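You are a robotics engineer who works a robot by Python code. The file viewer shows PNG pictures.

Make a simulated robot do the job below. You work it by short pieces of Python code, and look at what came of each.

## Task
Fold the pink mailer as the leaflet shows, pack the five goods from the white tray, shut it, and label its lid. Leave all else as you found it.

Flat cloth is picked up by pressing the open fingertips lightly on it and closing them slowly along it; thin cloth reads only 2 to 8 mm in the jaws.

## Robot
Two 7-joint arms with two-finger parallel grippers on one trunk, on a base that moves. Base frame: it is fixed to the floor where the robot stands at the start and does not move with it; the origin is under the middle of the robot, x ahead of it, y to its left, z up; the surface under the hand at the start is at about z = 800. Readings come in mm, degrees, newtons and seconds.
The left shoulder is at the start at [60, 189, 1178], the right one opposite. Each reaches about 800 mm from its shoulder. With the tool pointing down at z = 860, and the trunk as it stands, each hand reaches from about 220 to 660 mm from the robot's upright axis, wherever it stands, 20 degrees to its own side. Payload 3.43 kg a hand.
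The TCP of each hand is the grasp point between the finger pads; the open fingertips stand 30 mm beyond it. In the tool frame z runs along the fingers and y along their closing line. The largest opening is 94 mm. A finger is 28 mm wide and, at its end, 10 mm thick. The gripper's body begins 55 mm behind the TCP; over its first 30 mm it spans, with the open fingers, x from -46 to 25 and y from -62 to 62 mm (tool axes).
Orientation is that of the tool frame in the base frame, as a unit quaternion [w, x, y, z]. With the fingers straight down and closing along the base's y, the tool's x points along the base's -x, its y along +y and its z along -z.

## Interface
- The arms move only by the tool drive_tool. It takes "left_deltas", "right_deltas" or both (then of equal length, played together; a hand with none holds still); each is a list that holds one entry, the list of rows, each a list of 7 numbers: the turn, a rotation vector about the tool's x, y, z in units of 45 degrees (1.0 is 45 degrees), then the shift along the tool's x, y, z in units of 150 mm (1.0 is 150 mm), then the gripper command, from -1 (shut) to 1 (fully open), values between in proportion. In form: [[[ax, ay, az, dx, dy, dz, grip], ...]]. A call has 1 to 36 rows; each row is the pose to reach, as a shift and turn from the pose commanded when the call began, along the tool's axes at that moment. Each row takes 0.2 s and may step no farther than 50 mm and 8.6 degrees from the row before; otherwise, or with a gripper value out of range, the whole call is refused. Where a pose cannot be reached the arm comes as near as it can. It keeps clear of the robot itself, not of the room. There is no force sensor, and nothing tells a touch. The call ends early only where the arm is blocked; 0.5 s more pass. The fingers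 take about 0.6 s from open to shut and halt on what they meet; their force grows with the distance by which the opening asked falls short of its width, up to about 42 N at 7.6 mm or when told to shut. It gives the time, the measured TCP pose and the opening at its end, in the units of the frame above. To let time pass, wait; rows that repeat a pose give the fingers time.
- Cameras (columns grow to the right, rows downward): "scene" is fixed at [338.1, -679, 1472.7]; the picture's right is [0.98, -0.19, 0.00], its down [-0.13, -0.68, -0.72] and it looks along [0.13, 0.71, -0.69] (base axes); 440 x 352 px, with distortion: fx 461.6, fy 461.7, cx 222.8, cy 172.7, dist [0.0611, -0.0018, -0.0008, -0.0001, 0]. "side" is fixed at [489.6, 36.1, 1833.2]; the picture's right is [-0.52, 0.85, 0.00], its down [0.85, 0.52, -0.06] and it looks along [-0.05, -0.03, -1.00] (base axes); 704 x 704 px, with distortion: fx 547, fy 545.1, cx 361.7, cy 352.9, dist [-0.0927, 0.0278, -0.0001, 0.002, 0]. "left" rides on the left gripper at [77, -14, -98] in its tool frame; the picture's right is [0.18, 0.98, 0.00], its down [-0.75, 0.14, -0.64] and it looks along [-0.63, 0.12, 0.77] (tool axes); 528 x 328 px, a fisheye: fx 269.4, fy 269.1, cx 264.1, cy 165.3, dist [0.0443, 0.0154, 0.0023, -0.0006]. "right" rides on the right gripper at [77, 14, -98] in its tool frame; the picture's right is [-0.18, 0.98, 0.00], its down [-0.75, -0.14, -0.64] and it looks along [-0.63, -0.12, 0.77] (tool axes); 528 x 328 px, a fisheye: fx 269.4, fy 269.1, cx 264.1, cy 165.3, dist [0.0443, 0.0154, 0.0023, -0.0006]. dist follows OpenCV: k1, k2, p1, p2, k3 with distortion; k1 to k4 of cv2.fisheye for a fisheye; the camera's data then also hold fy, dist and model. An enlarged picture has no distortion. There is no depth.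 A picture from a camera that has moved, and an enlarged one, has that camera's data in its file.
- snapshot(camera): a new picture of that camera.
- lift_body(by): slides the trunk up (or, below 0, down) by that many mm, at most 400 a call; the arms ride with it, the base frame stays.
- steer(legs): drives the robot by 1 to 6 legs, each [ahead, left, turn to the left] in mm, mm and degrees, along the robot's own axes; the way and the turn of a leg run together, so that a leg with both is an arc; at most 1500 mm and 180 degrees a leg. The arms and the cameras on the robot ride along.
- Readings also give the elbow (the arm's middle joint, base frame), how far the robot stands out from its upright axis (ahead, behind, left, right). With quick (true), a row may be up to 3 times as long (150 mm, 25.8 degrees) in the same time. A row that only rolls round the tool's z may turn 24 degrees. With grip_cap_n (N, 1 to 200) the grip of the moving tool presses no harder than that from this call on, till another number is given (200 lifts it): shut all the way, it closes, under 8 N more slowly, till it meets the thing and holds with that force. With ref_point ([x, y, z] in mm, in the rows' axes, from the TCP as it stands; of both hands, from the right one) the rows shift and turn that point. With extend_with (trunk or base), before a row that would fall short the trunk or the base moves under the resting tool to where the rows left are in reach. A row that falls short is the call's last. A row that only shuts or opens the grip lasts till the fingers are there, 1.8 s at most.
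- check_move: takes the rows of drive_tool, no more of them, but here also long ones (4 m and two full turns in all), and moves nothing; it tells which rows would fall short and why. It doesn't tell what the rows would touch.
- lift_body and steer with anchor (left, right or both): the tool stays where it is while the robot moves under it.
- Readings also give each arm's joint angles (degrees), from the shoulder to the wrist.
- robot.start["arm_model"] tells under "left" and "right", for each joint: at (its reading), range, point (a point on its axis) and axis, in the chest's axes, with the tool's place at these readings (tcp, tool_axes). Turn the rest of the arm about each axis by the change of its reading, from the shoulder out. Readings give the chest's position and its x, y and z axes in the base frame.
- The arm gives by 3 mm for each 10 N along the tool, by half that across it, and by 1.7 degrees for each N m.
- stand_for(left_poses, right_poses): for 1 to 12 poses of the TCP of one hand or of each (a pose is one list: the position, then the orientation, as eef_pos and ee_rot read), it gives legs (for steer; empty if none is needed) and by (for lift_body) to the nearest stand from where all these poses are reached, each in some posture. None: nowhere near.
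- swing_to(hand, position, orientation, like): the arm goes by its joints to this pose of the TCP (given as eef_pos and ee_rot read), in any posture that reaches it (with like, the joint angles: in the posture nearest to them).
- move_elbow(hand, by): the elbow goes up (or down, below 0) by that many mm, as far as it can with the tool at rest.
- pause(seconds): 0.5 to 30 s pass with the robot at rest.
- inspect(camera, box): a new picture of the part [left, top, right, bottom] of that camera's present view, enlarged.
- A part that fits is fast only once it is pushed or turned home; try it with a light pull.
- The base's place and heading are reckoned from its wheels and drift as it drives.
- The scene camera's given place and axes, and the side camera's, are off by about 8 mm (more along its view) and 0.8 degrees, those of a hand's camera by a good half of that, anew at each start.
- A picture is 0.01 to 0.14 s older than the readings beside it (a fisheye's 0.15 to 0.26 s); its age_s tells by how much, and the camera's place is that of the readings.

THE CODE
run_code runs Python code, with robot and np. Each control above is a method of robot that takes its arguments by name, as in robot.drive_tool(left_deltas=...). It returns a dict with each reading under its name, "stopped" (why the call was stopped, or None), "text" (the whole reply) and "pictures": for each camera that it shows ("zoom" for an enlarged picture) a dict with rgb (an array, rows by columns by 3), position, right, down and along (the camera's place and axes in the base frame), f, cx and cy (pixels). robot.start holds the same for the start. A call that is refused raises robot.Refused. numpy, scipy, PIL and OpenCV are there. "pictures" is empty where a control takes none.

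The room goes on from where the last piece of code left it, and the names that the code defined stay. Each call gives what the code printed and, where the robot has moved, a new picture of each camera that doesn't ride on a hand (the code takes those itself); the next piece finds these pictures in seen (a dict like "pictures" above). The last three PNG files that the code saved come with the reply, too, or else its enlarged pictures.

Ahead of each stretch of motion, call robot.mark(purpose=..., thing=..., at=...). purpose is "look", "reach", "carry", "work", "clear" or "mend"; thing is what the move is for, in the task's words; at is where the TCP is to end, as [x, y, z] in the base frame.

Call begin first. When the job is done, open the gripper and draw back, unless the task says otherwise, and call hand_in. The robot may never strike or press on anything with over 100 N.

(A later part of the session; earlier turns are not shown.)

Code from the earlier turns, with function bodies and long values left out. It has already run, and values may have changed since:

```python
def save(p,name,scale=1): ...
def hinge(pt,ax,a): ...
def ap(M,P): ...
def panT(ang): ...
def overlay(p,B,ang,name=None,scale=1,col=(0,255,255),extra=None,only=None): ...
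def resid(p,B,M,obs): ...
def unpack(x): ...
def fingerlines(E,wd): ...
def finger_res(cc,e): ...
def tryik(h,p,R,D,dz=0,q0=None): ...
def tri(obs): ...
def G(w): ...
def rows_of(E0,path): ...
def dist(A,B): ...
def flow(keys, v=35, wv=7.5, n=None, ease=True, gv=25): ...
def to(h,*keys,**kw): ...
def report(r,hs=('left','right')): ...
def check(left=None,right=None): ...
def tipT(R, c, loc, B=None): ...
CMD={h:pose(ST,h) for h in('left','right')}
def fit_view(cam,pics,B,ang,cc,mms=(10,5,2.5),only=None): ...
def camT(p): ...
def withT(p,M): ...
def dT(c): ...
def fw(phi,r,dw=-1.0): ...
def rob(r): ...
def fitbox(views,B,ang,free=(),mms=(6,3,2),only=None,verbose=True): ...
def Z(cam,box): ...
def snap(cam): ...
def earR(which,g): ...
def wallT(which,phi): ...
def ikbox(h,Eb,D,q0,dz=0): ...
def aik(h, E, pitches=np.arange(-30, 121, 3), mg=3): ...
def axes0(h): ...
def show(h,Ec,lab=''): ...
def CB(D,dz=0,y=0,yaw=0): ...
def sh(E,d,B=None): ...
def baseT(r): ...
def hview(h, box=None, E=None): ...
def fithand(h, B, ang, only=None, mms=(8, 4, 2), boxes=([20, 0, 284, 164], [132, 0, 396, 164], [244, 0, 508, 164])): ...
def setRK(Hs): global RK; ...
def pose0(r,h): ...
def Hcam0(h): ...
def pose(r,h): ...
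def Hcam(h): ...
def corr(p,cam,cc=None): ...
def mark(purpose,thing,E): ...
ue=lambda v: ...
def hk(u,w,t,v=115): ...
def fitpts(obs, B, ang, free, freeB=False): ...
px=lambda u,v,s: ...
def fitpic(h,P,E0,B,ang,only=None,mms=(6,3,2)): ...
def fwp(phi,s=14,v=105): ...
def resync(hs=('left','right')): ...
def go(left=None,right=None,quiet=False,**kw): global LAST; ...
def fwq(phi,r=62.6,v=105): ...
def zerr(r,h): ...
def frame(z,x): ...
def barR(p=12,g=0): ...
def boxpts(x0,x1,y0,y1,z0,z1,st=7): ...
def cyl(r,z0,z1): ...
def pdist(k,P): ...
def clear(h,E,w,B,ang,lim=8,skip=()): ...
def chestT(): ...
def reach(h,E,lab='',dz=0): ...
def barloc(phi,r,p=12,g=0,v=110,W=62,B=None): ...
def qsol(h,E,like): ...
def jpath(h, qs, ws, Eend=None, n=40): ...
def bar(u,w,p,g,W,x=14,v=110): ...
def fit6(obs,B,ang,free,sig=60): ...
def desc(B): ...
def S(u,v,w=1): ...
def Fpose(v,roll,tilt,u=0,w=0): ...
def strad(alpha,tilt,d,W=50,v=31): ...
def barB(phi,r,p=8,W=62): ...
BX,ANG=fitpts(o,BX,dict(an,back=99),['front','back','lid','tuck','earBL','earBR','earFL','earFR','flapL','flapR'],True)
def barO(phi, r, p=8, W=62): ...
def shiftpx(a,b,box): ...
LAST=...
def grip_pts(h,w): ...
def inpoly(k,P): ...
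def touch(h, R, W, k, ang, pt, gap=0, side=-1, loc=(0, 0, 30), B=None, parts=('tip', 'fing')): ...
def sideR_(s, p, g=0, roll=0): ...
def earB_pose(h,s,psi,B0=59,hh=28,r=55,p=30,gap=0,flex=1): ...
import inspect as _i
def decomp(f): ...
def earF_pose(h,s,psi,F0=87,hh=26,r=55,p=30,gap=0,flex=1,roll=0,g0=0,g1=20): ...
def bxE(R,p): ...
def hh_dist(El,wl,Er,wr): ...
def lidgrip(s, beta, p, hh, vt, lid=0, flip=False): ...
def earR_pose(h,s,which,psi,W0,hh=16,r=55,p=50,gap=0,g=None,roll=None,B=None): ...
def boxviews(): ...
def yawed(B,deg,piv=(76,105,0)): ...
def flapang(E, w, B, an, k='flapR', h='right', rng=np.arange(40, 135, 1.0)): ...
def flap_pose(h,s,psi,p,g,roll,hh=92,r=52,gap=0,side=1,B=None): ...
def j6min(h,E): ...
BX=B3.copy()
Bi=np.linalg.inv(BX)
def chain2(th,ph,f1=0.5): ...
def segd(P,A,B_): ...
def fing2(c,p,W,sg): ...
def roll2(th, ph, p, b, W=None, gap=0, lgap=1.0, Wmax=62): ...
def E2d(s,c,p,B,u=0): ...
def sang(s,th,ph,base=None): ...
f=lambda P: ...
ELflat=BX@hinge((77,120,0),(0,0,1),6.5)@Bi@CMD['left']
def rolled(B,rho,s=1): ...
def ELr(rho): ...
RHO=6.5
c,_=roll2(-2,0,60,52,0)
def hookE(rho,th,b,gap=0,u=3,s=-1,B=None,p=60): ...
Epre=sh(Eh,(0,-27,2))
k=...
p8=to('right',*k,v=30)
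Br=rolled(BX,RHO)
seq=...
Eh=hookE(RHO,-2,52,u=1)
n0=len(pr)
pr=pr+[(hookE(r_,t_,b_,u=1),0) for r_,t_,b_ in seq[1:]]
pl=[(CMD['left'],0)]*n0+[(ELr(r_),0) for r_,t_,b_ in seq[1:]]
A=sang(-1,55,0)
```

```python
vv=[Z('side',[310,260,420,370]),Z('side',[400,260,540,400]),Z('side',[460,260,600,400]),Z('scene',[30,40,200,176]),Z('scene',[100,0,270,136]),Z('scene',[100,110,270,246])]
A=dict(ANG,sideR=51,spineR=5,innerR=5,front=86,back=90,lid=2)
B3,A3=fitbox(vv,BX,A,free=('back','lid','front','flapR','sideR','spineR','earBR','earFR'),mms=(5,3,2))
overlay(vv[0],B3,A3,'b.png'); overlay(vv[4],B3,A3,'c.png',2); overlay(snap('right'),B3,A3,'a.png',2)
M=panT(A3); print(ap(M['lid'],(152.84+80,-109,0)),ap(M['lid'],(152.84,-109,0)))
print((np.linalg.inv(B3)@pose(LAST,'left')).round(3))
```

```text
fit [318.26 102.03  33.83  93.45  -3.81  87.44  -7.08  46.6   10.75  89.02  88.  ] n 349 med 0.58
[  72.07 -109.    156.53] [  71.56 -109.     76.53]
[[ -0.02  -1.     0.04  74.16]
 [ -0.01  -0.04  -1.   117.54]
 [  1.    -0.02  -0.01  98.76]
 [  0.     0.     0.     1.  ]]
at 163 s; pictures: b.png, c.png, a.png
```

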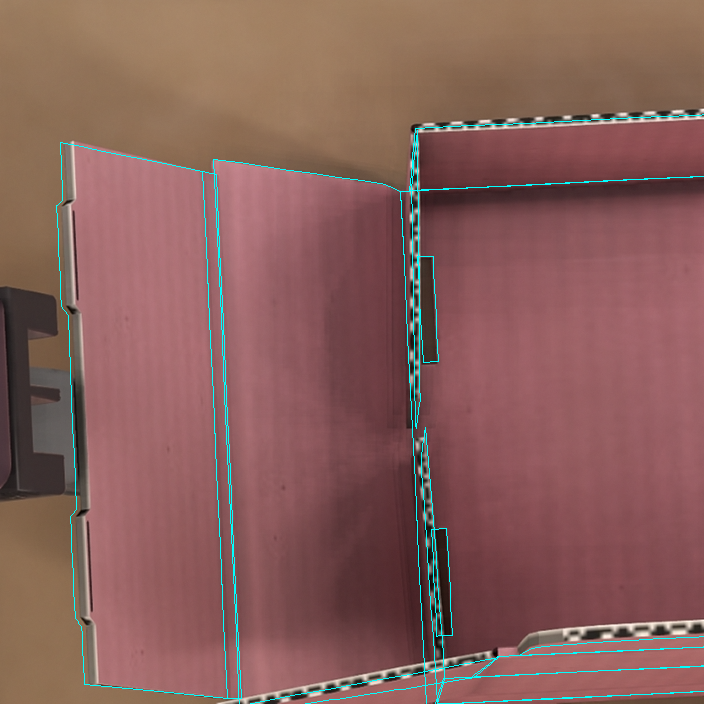

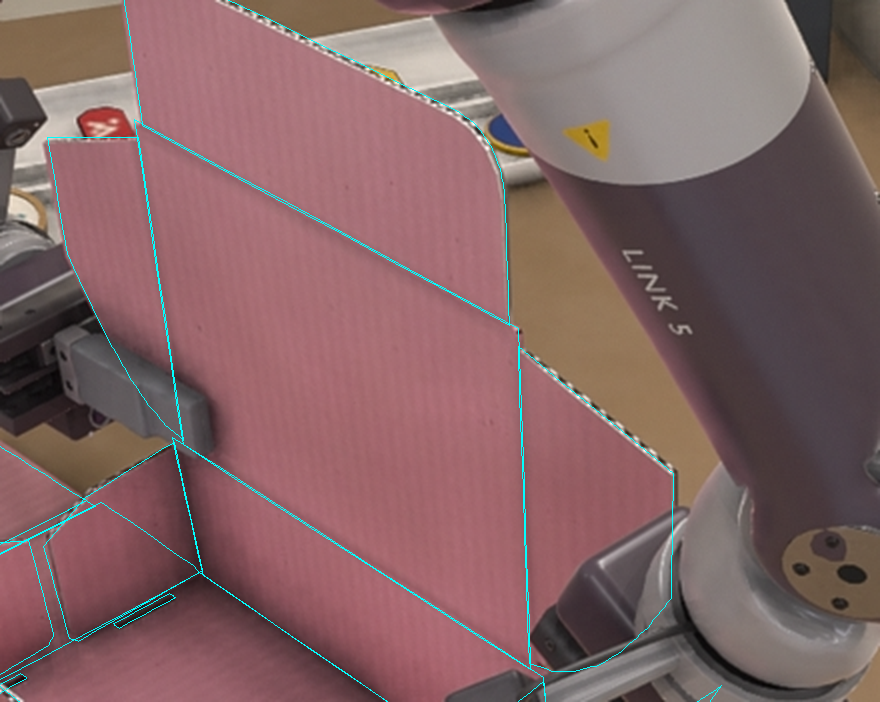

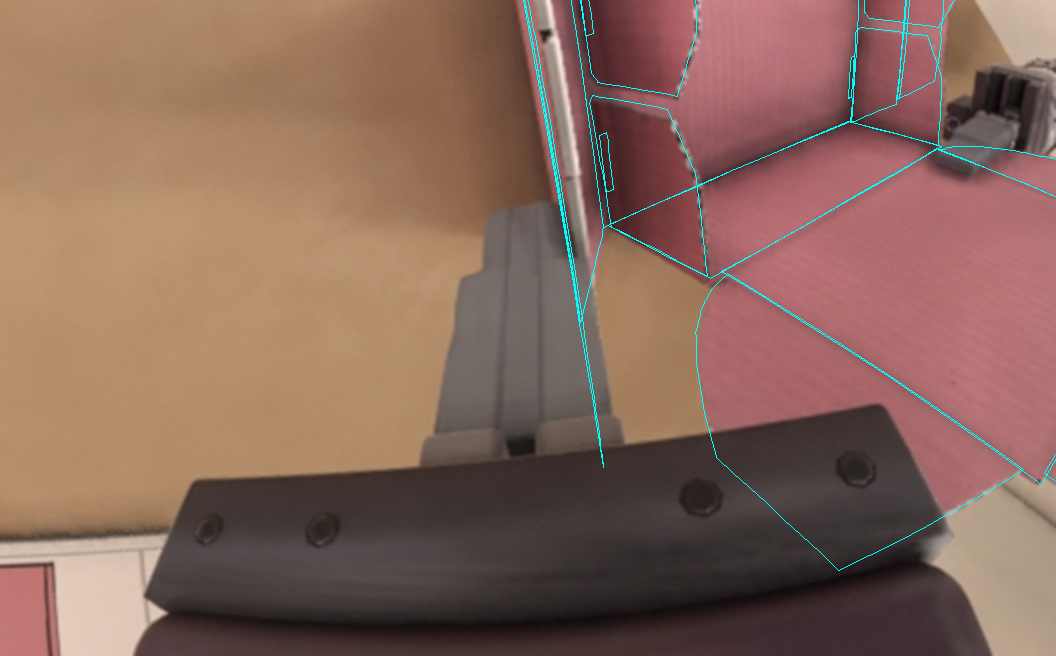

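```python
ELb=sh(BX@hinge((74.5,0,76.6),(0,1,0),3.5)@Bi@CMD['left'],(1.5,0,0))
print((Bi@ELb).round(3))
PL=[(62,0,60,48,0),(69,0,60,47,0),(76,0,60,47,0),(83,0,60,46,0),(90,0,60,46,4),(91,10,60,46,12),(91,20,60,46,21),(91,30,60,46.5,30),(91,40,60,47,40),(91,50,60,47.5,48),(91,60,60,48,56),(91,70,60,49,61),(91,80,60,50,65),(91,90,60,51,68),(91,100,60,52,68)]
pr=[]
for th,ph,p,b,W in PL:
    c,W=roll2(th,ph,p,b,W); pr.append((E2d(-1,c,p,BX,u=1),W))
pl=to('left',(ELb,0),n=4)
check(left=pl,right=pr)
mark('work','right inner wall of the pink mailer',pr[-1][0])
go(left=pl,right=pr)
A=sang(-1,91,100,dict(ANG,back=89,lid=-2))
overlay(Z('side',[320,240,520,440]),BX,A,'b.png'); overlay(snap('right'),BX,A,'a.png',2); overlay(Z('scene',[60,80,260,240]),BX,A,'c.png',2)
```

```text
[[  0.05  -1.     0.03  75.44]
 [ -0.    -0.03  -1.   119.37]
 [  1.     0.05  -0.    95.53]
 [  0.     0.     0.     1.  ]]
15 rows: every row is in reach
left box [ 76.7 116.8  98.1] err [ 1.2 -2.6  2.5] rot [ 0.4 -0.6 -0.1] w 6.0 q [  17   59   35   72 -101  -92 -164]
right box [   2.1 -107.3   82.3] err [ 1.1 -0.5  0.8] rot [ 0.2 -0.   0.2] w 68.5 q [  7  33  25 105  54  37 -62]
t 165.9 chest z 1122.3 stopped None
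at 166 s; pictures: scene, side, b.png, a.png, c.png
```

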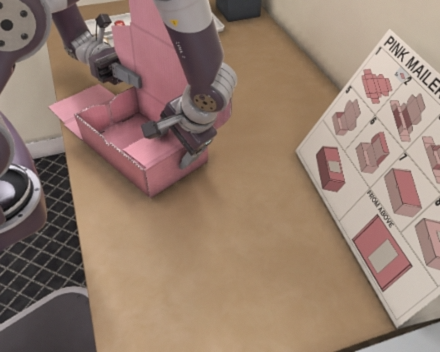

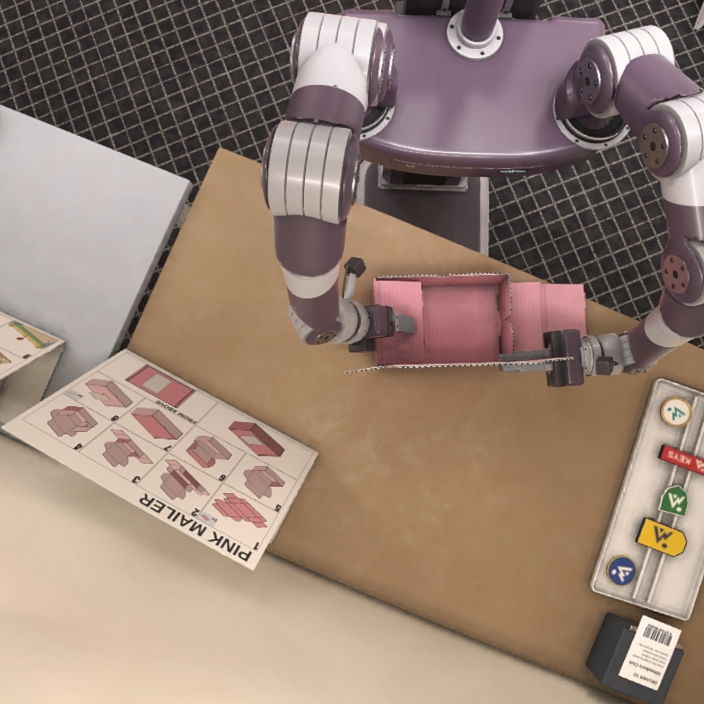

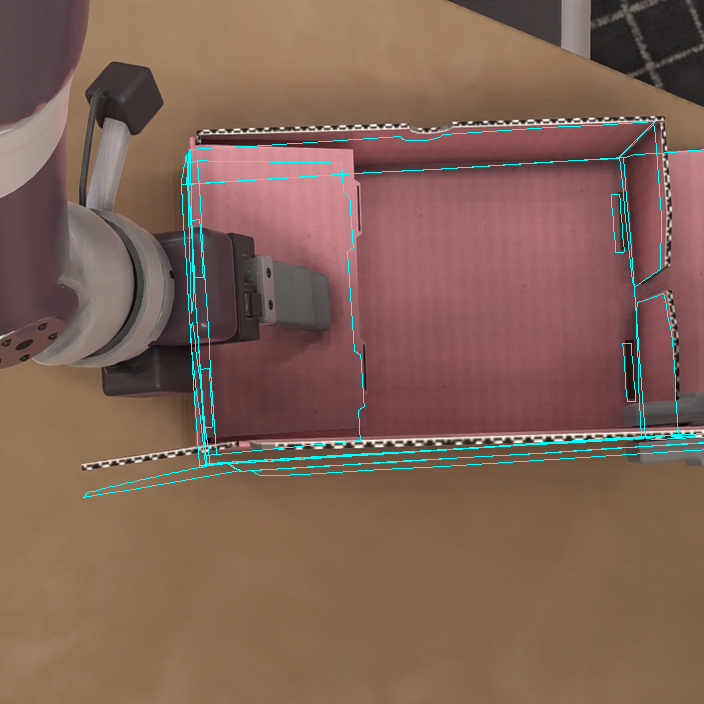

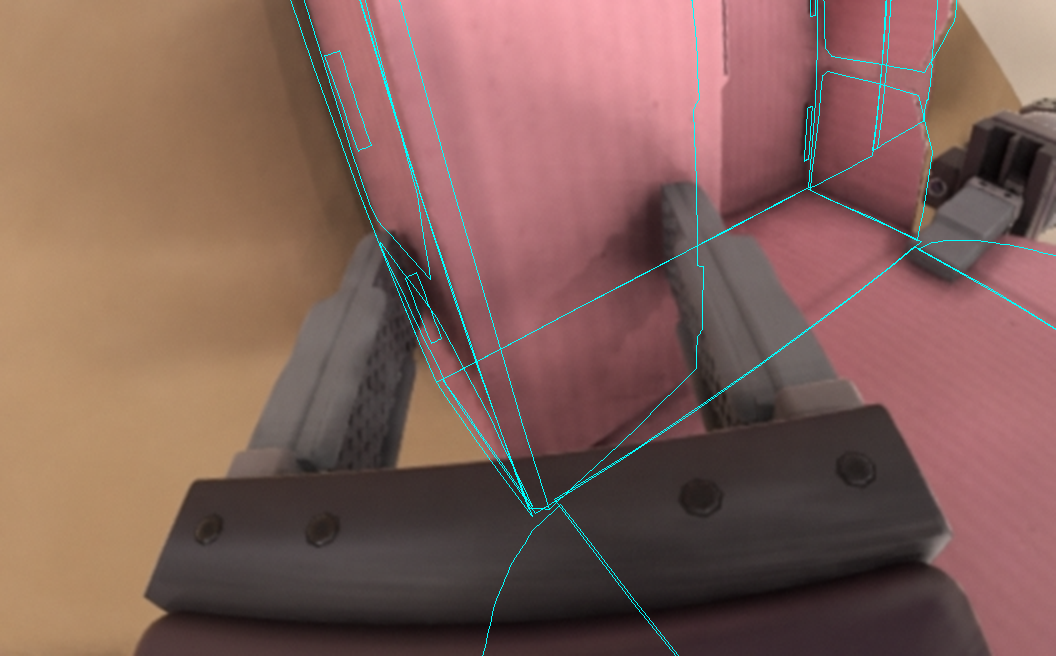

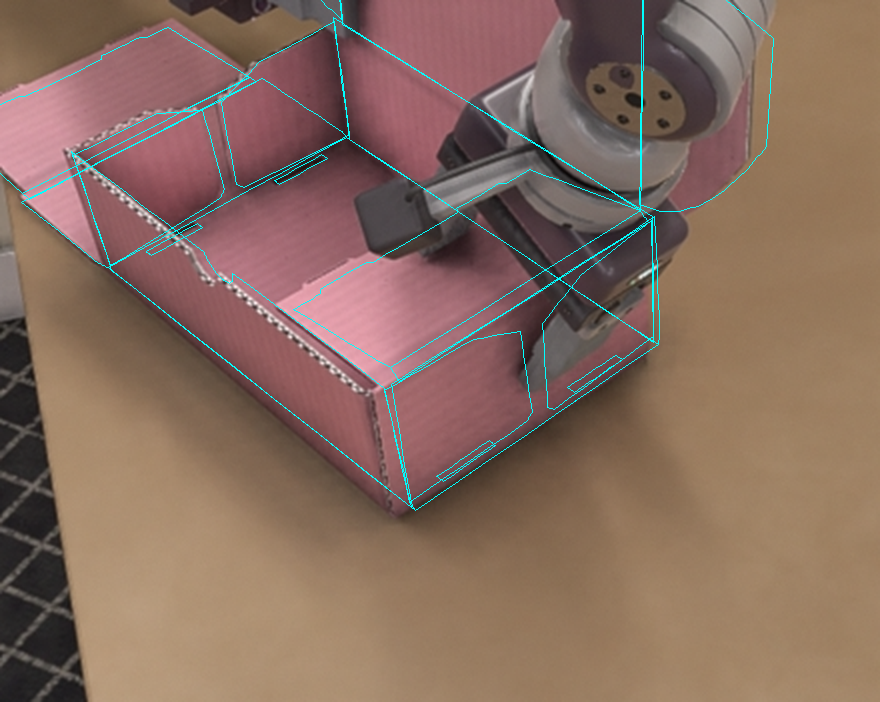

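```python
vv=[Z('side',[350,260,460,370]),Z('side',[440,260,560,380]),Z('side',[490,260,610,380]),Z('scene',[30,60,170,172]),Z('scene',[100,110,240,222])]
A=sang(-1,90,96,dict(ANG,back=88.5,lid=-1,front=86))
B3,A3=fitbox(vv,BX,A,free=('back','lid','front','innerR','sideR'),mms=(7,4,2))
print((Bi@B3).round(3)[:3])
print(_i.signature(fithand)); 
overlay(vv[0],B3,A3,'b.png'); overlay(vv[4],B3,A3,'c.png',2); overlay(snap('right'),B3,A3,'a.png',2)
print(clear('right',pose(LAST,'right'),68.5,B3,A3,lim=8))
```

```text
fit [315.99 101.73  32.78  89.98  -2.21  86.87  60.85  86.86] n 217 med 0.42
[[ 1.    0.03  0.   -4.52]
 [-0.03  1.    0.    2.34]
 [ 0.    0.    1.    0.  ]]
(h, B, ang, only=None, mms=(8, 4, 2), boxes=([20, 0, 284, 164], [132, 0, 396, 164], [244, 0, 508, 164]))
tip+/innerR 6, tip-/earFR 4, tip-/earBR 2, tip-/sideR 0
at 166 s; pictures: b.png, c.png, a.png
```

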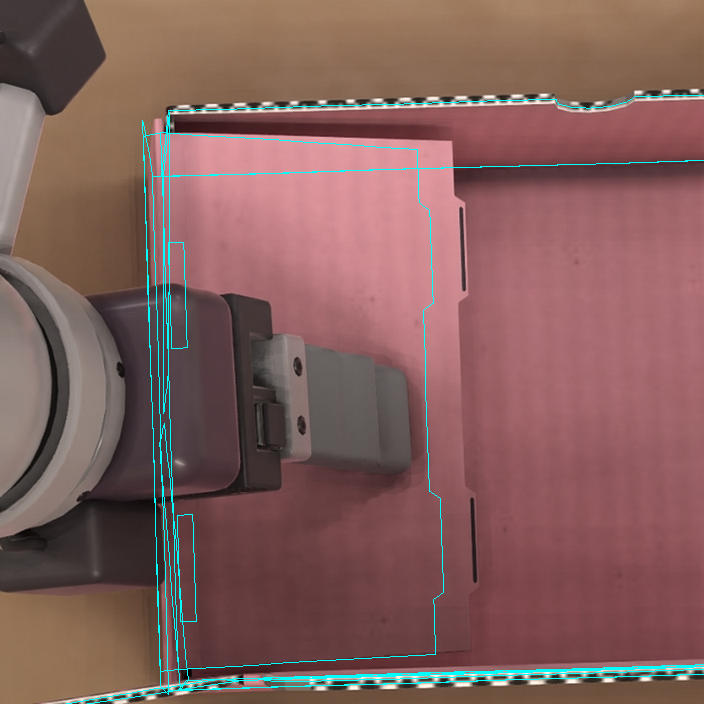

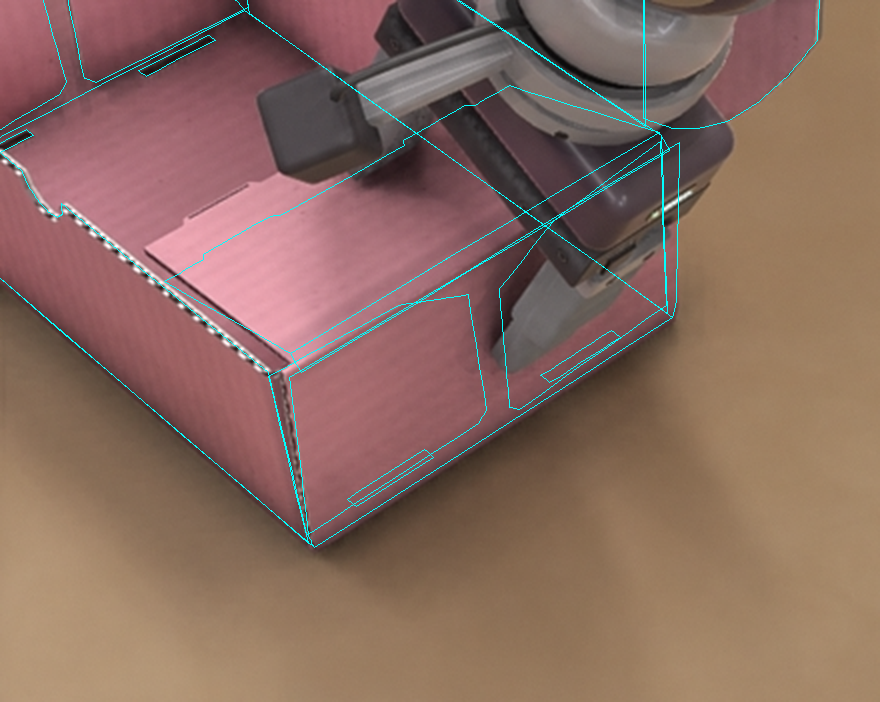

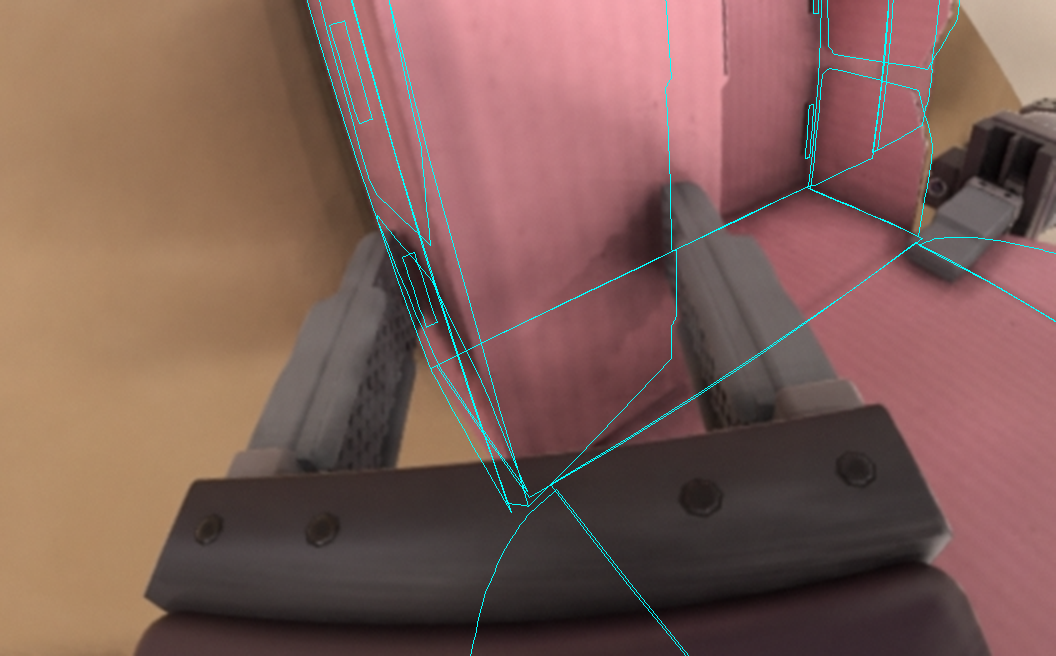

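```python
BX=B3.copy(); Bi=np.linalg.inv(BX); ANG.update({k:A3[k] for k in ('back','lid','front')})
u0=(Bi@CMD['right'])[0,3]; print(u0,(Bi@CMD['right'])[:3,3])
PL=[(91,108,60,53),(90.5,116,60,54),(90.5,123,61.5,54),(90,130,65,55),(90,136,68,55),(90,142,71,55.5),(90,148,74,56),(90,154,77,56),(90,159,79.5,56),(90,164,82,55.5),(90,169,84.5,55),(90,173,86.5,54.5)]
pr=[]
for th,ph,p,b in PL:
    c,W=roll2(th,ph,p,b,None,Wmax=70,lgap=0.5); pr.append((E2d(-1,c,p,BX,u=u0),W)); print(ph,c.round(1),W)
pr+=[(E2d(-1,(3.6,52.5),88.5,BX,u=u0),12),(E2d(-1,(3.3,52),90,BX,u=u0),8.5)]
check(right=pr)
mark('work','right inner wall of the pink mailer',pr[-1][0])
go(right=pr)
print(LAST['text'][:400])
A=sang(-1,90,180)
overlay(Z('side',[340,260,460,380]),BX,A,'b.png'); overlay(snap('right'),BX,A,'a.png',2); save(snap('left'),'c.png',2)
```

```text
8.857603348049338 [   8.86 -108.98   81.46]
108 [13.  73.8] 67.75
116 [11.8 67. ] 65.75
123 [10.9 63. ] 61.5
130 [10.8 60.7] 56.25
136 [10.4 59. ] 51.0
142 [ 9.9 57.1] 46.0
148 [ 9.3 55.2] 40.75
154 [ 8.4 54. ] 35.0
159 [ 7.5 53.1] 30.25
164 [ 6.4 52.8] 25.25
169 [ 5.3 52.7] 20.5
173 [ 4.5 52.9] 16.5
14 rows: every row is in reach
left box [ 76.5 117.5  98.9] err [ 0.2 -1.9  3.3] rot [ 0.3 -0.6 -0.3] w 6.0 q [  17   60   35   72 -101  -92 -164]
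right box [   9.7 -114.9   58.2] err [0.8 2.  6.2] rot [ 1.8 -1.  -0.8] w 19.3 q [ -8  40  10 116   9  12  -3]
t 169.2 chest z 1121.6 stopped None
time_s: 169.2
left_eef_pos: [320.5, 238.1, 900.4]
left_ee_rot: [0.337, 0.637, -0.313, 0.619]
left_gripper_width: 6.0
left_joint angles: [17.0, 59.6, 35.0, 71.5, -100.6, -92.2, -164.0]
left_elbow: [133.0, 334.8, 1155.9]
right_eef_pos: [387.2, 5.6, 859.7]
right_ee_rot: [0.004, -0.269, 0.963, 0.018]
right_gripper_width: 19.3
right_joint angles: [-7.6, 40.0, 10.2, 116.4, 8.6, 12.4, -2.9]
right_elbow:
at 170 s; pictures: scene, side, b.png, a.png, c.png
```

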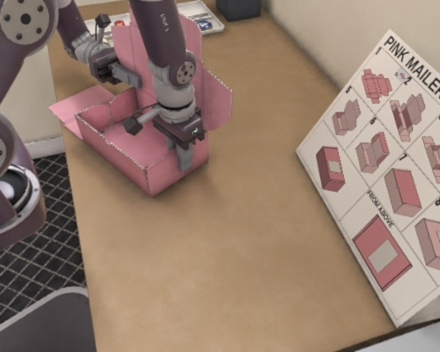

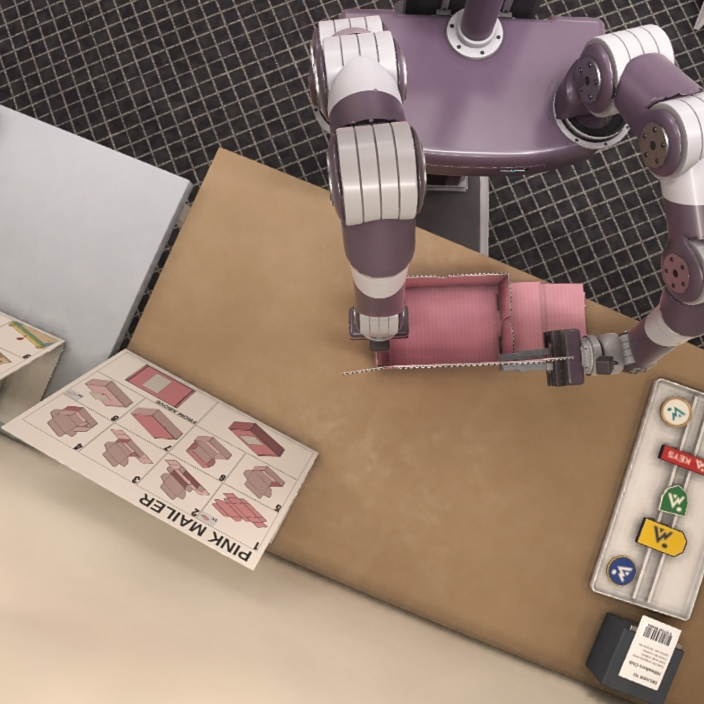

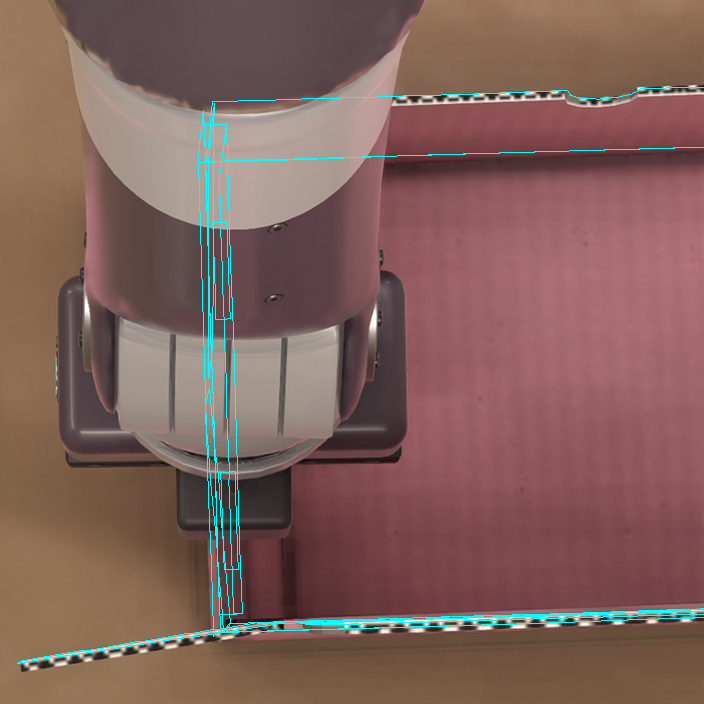

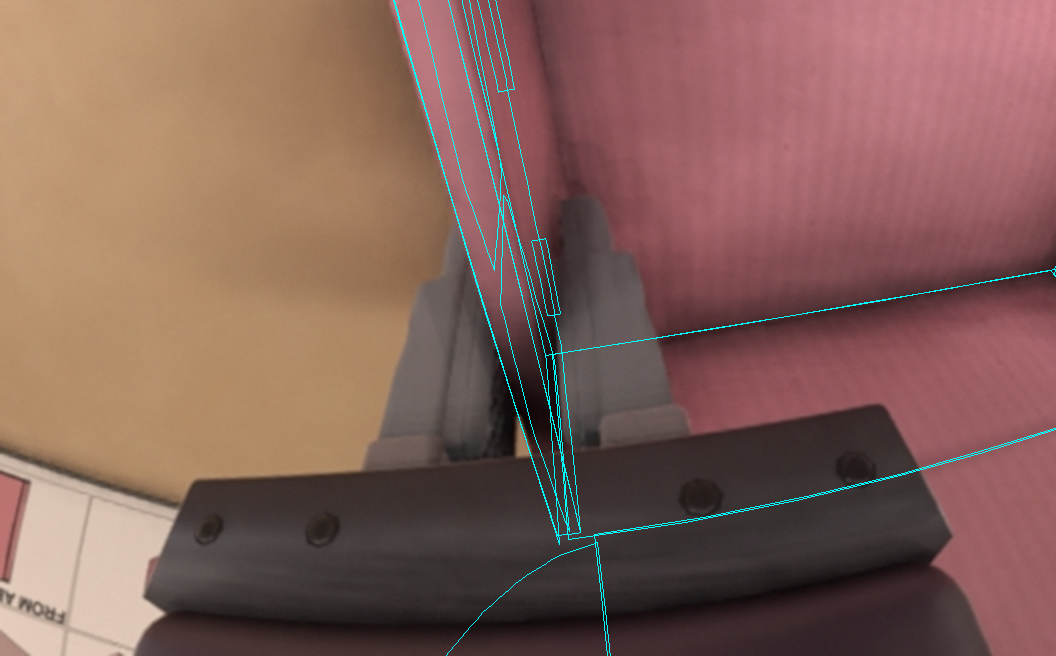

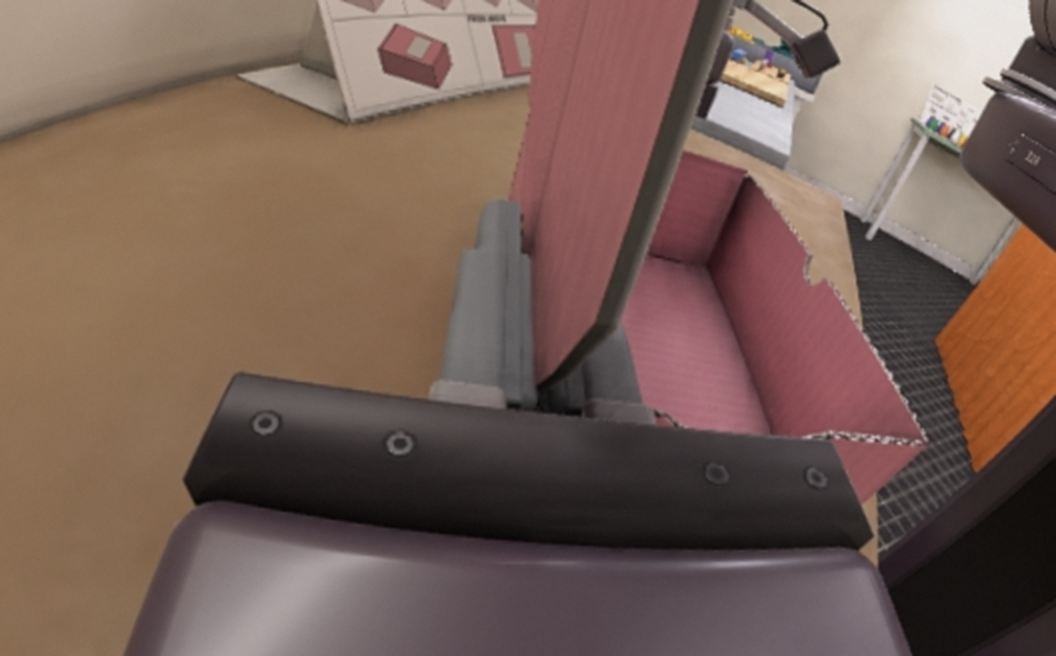

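```python
print(LAST['text'])
z=Z('left',[310,65,400,145]); overlay(z,BX,sang(-1,90,170),'a.png',2,only=['innerR','floor'])
z=Z('right',[180,0,340,110]); overlay(z,BX,sang(-1,90,170),'b.png',2,only=['innerR','floor'])
z=Z('side',[360,335,410,385]); save(z,'c.png')
```

```text
time_s: 169.2
left_eef_pos: [320.5, 238.1, 900.4]
left_ee_rot: [0.337, 0.637, -0.313, 0.619]
left_gripper_width: 6.0
left_joint angles: [17.0, 59.6, 35.0, 71.5, -100.6, -92.2, -164.0]
left_elbow: [133.0, 334.8, 1155.9]
right_eef_pos: [387.2, 5.6, 859.7]
right_ee_rot: [0.004, -0.269, 0.963, 0.018]
right_gripper_width: 19.3
right_joint angles: [-7.6, 40.0, 10.2, 116.4, 8.6, 12.4, -2.9]
right_elbow: [310.0, -57.0, 1319.7]
right joints allow a turn about the tool's z of: [170.0, -180.0]
trunk travel left (down, up): [-695.0, 295.0]
robot x, y, heading: [-32.5, -72.2, 28.9]
stands out: [499.0, 255.0, 345.0, 261.0]
chest position: [-31.1, -70.2, 1121.6]
chest axes: [[0.8741, 0.4857, 0.0003], [-0.4857, 0.8741, -0.0011], [-0.0008, 0.0008, 1.0]]
at 170 s; pictures: a.png, b.png, c.png
```

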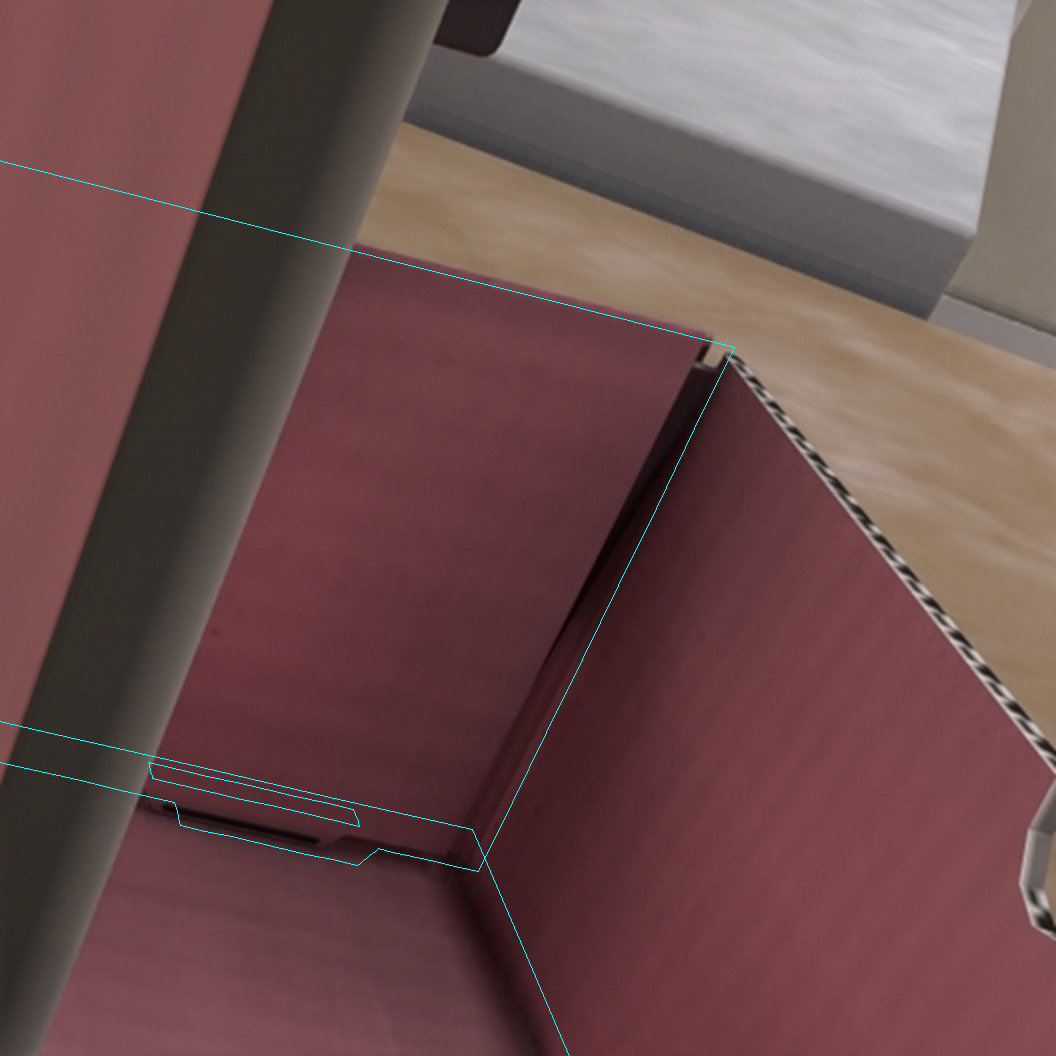

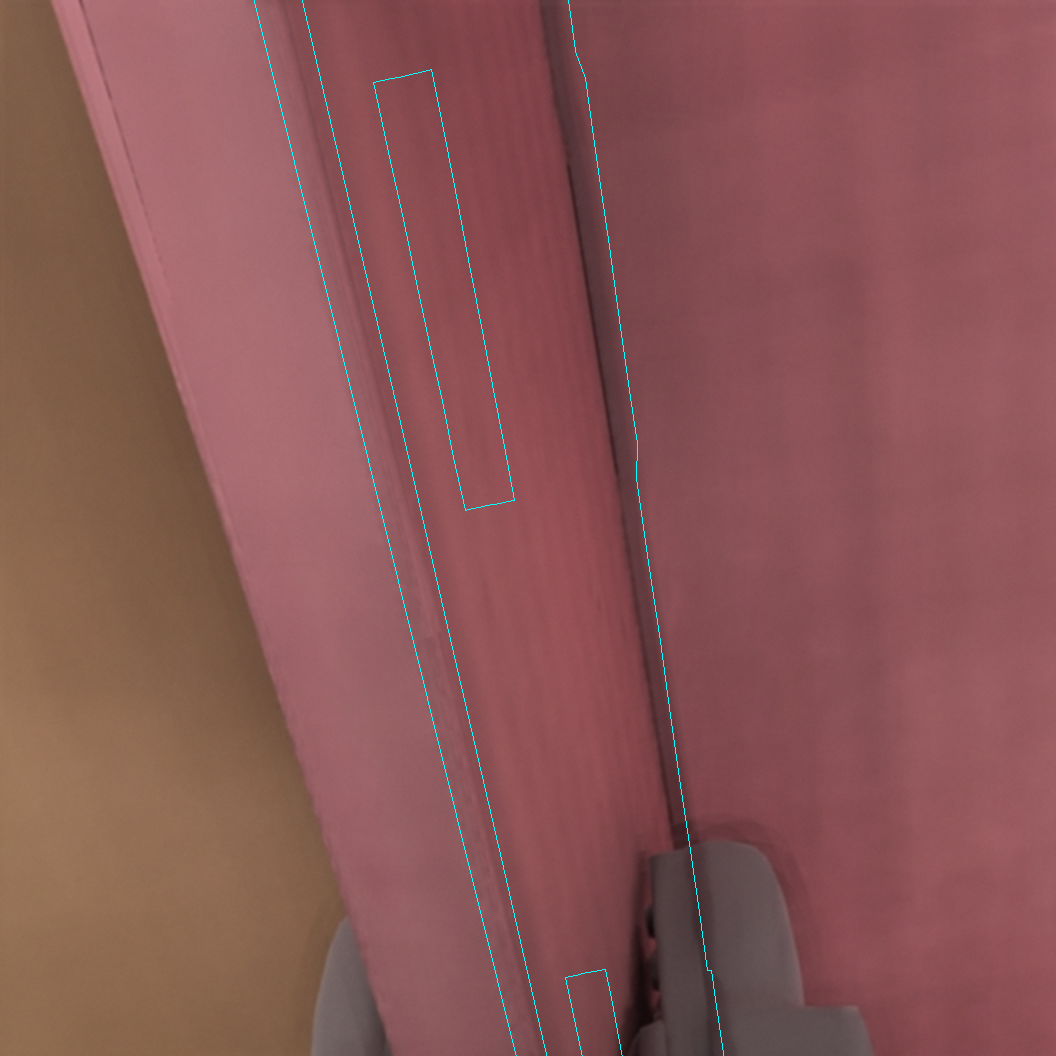

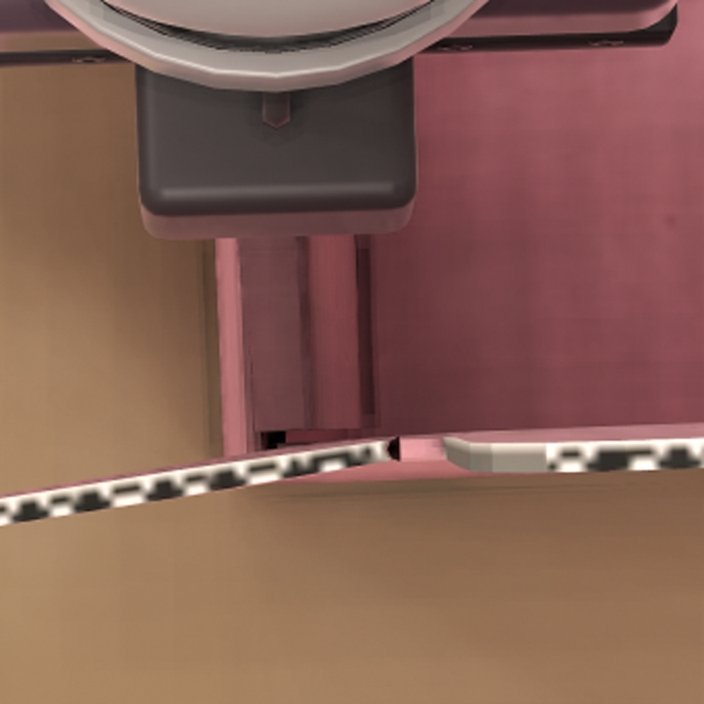

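```python
pr=[(E2d(-1,(3.6,55),89,BX,u=u0),8.5),(E2d(-1,(3.8,58),88,BX,u=u0),8.5),(E2d(-1,(3.8,60),87.5,BX,u=u0),8.5)]
mark('work','right inner wall of the pink mailer',pr[-1][0])
go(right=pr)
print([l for l in LAST['text'].split('\n') if not l.startswith(('left','right','chest','trunk','robot','stands','time'))])
z=Z('left',[310,65,400,145]); overlay(z,BX,sang(-1,90,180),'a.png',2,only=['innerR','floor'])
z=Z('side',[360,335,410,385]); save(z,'c.png'); save(snap('right'),'b.png',2)
```

```text
left box [ 77.4 117.5  98. ] err [ 1.1 -2.   2.4] rot [ 0.3 -0.5 -0.2] w 6.0 q [  17   60   35   72 -101  -92 -164]
right box [   8.9 -117.    59.2] err [ 0.  -0.6 -0.8] rot [-0.1 -0.1 -0.1] w 14.1 q [ -7  39  10 116  10  14  -5]
t 171.0 chest z 1122.1 stopped None
[]
at 171 s; pictures: scene, side, a.png, c.png, b.png
```

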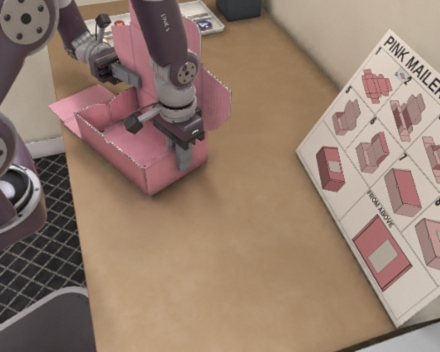

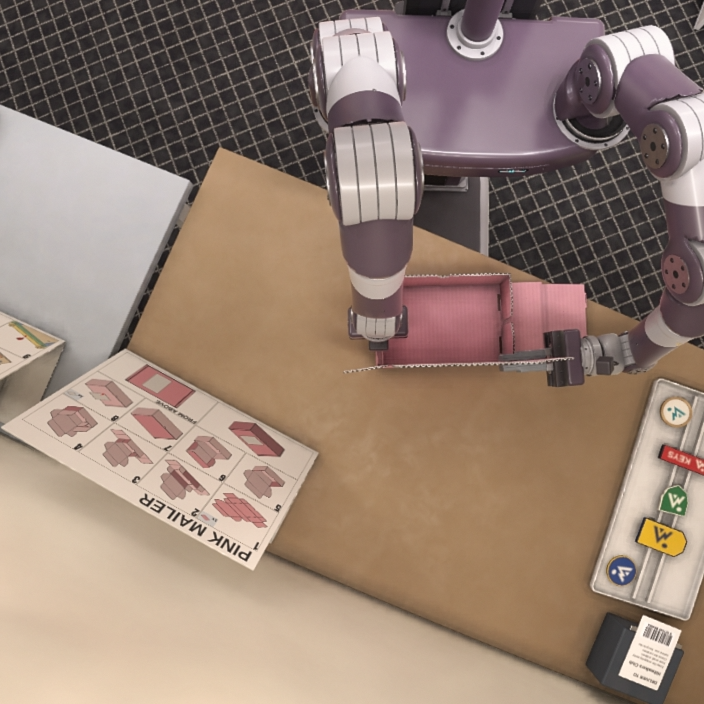

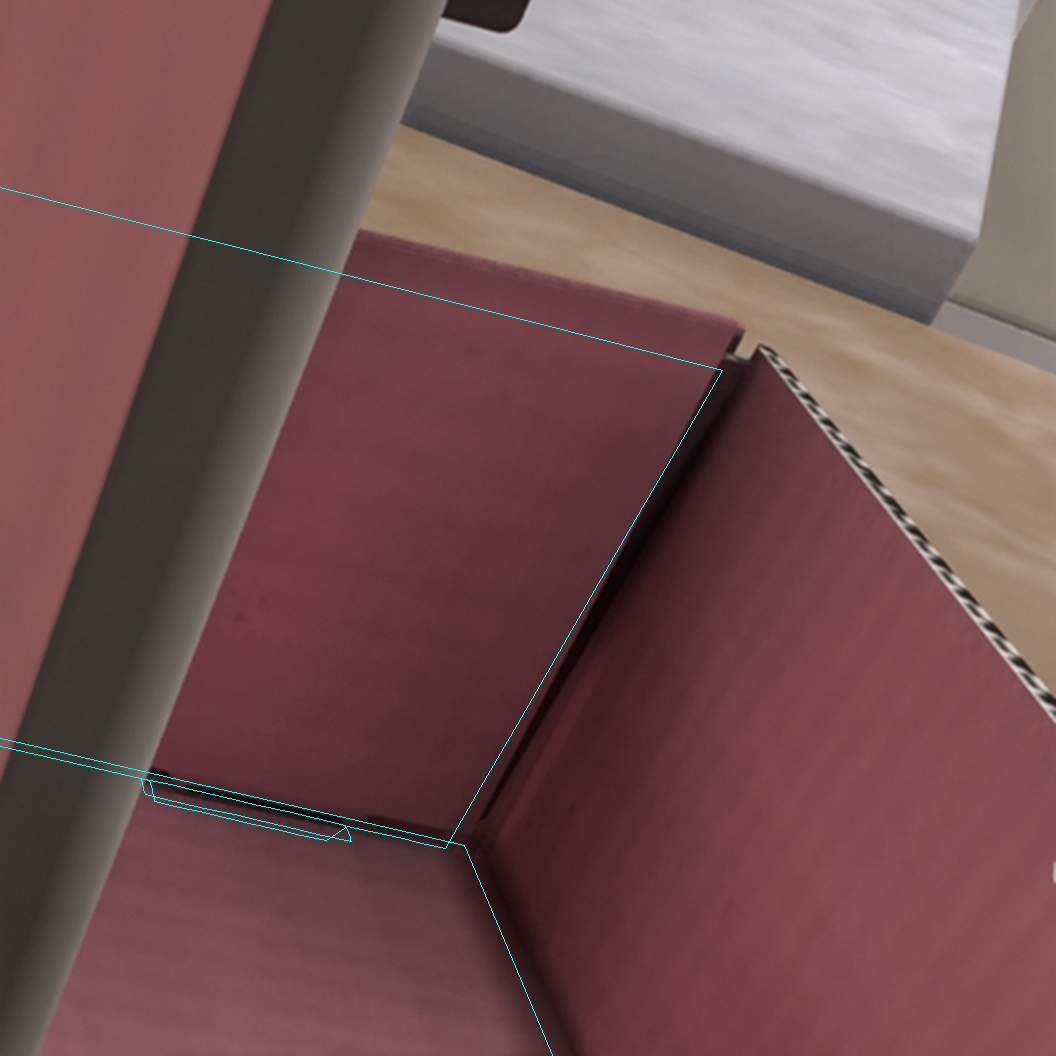

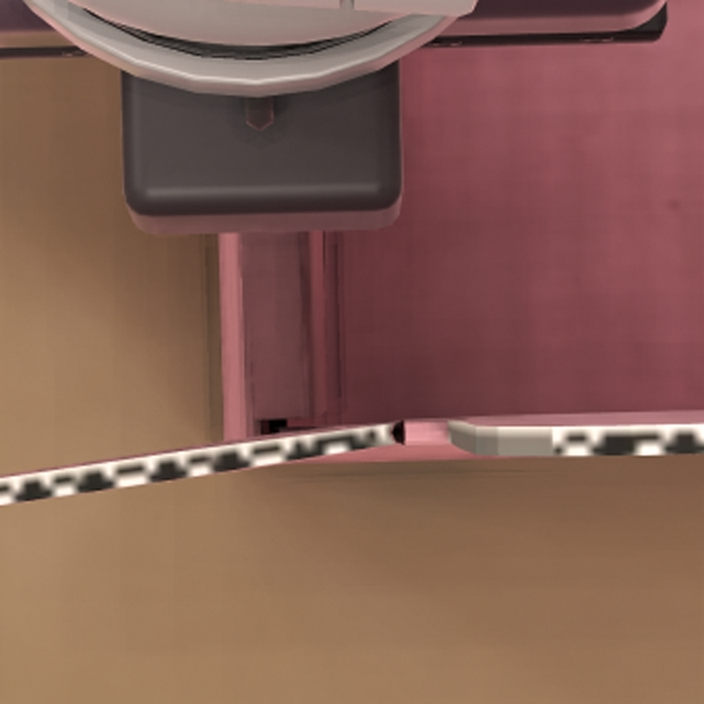

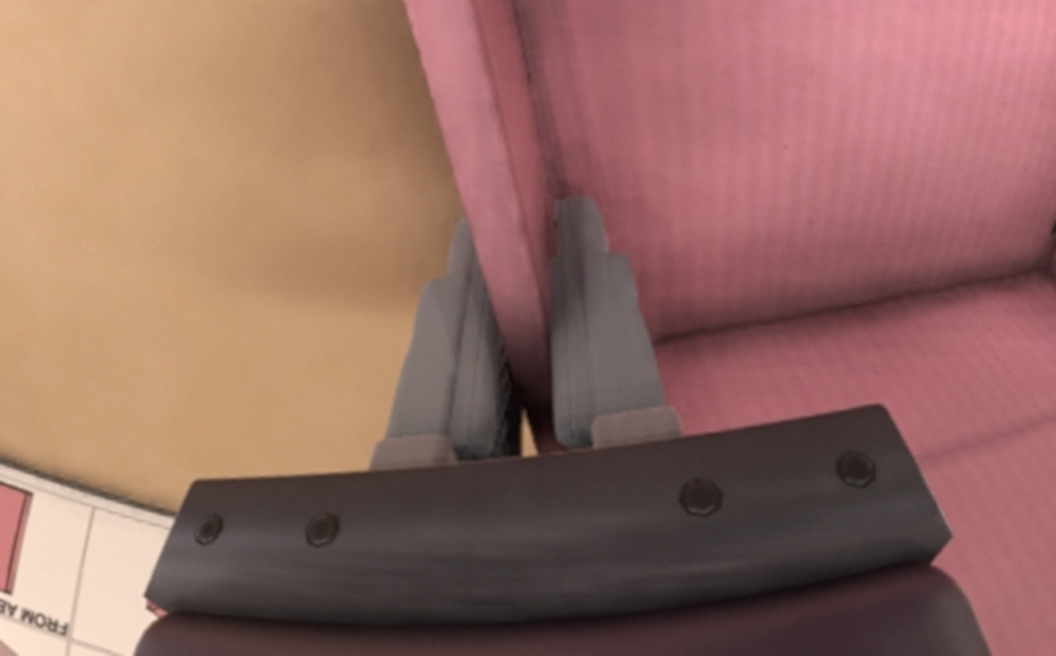

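```python
z=Z('left',[315,112,360,147]); save(z,'a.png',2)
z=Z('right',[190,0,300,70]); overlay(z,BX,sang(-1,90,180),'b.png',2,only=['floor'])
z=Z('scene',[135,140,215,204]); overlay(z,BX,sang(-1,90,180),'c.png',2,only=['sideR','front'])
```

```text
at 171 s; pictures: a.png, b.png, c.png
```

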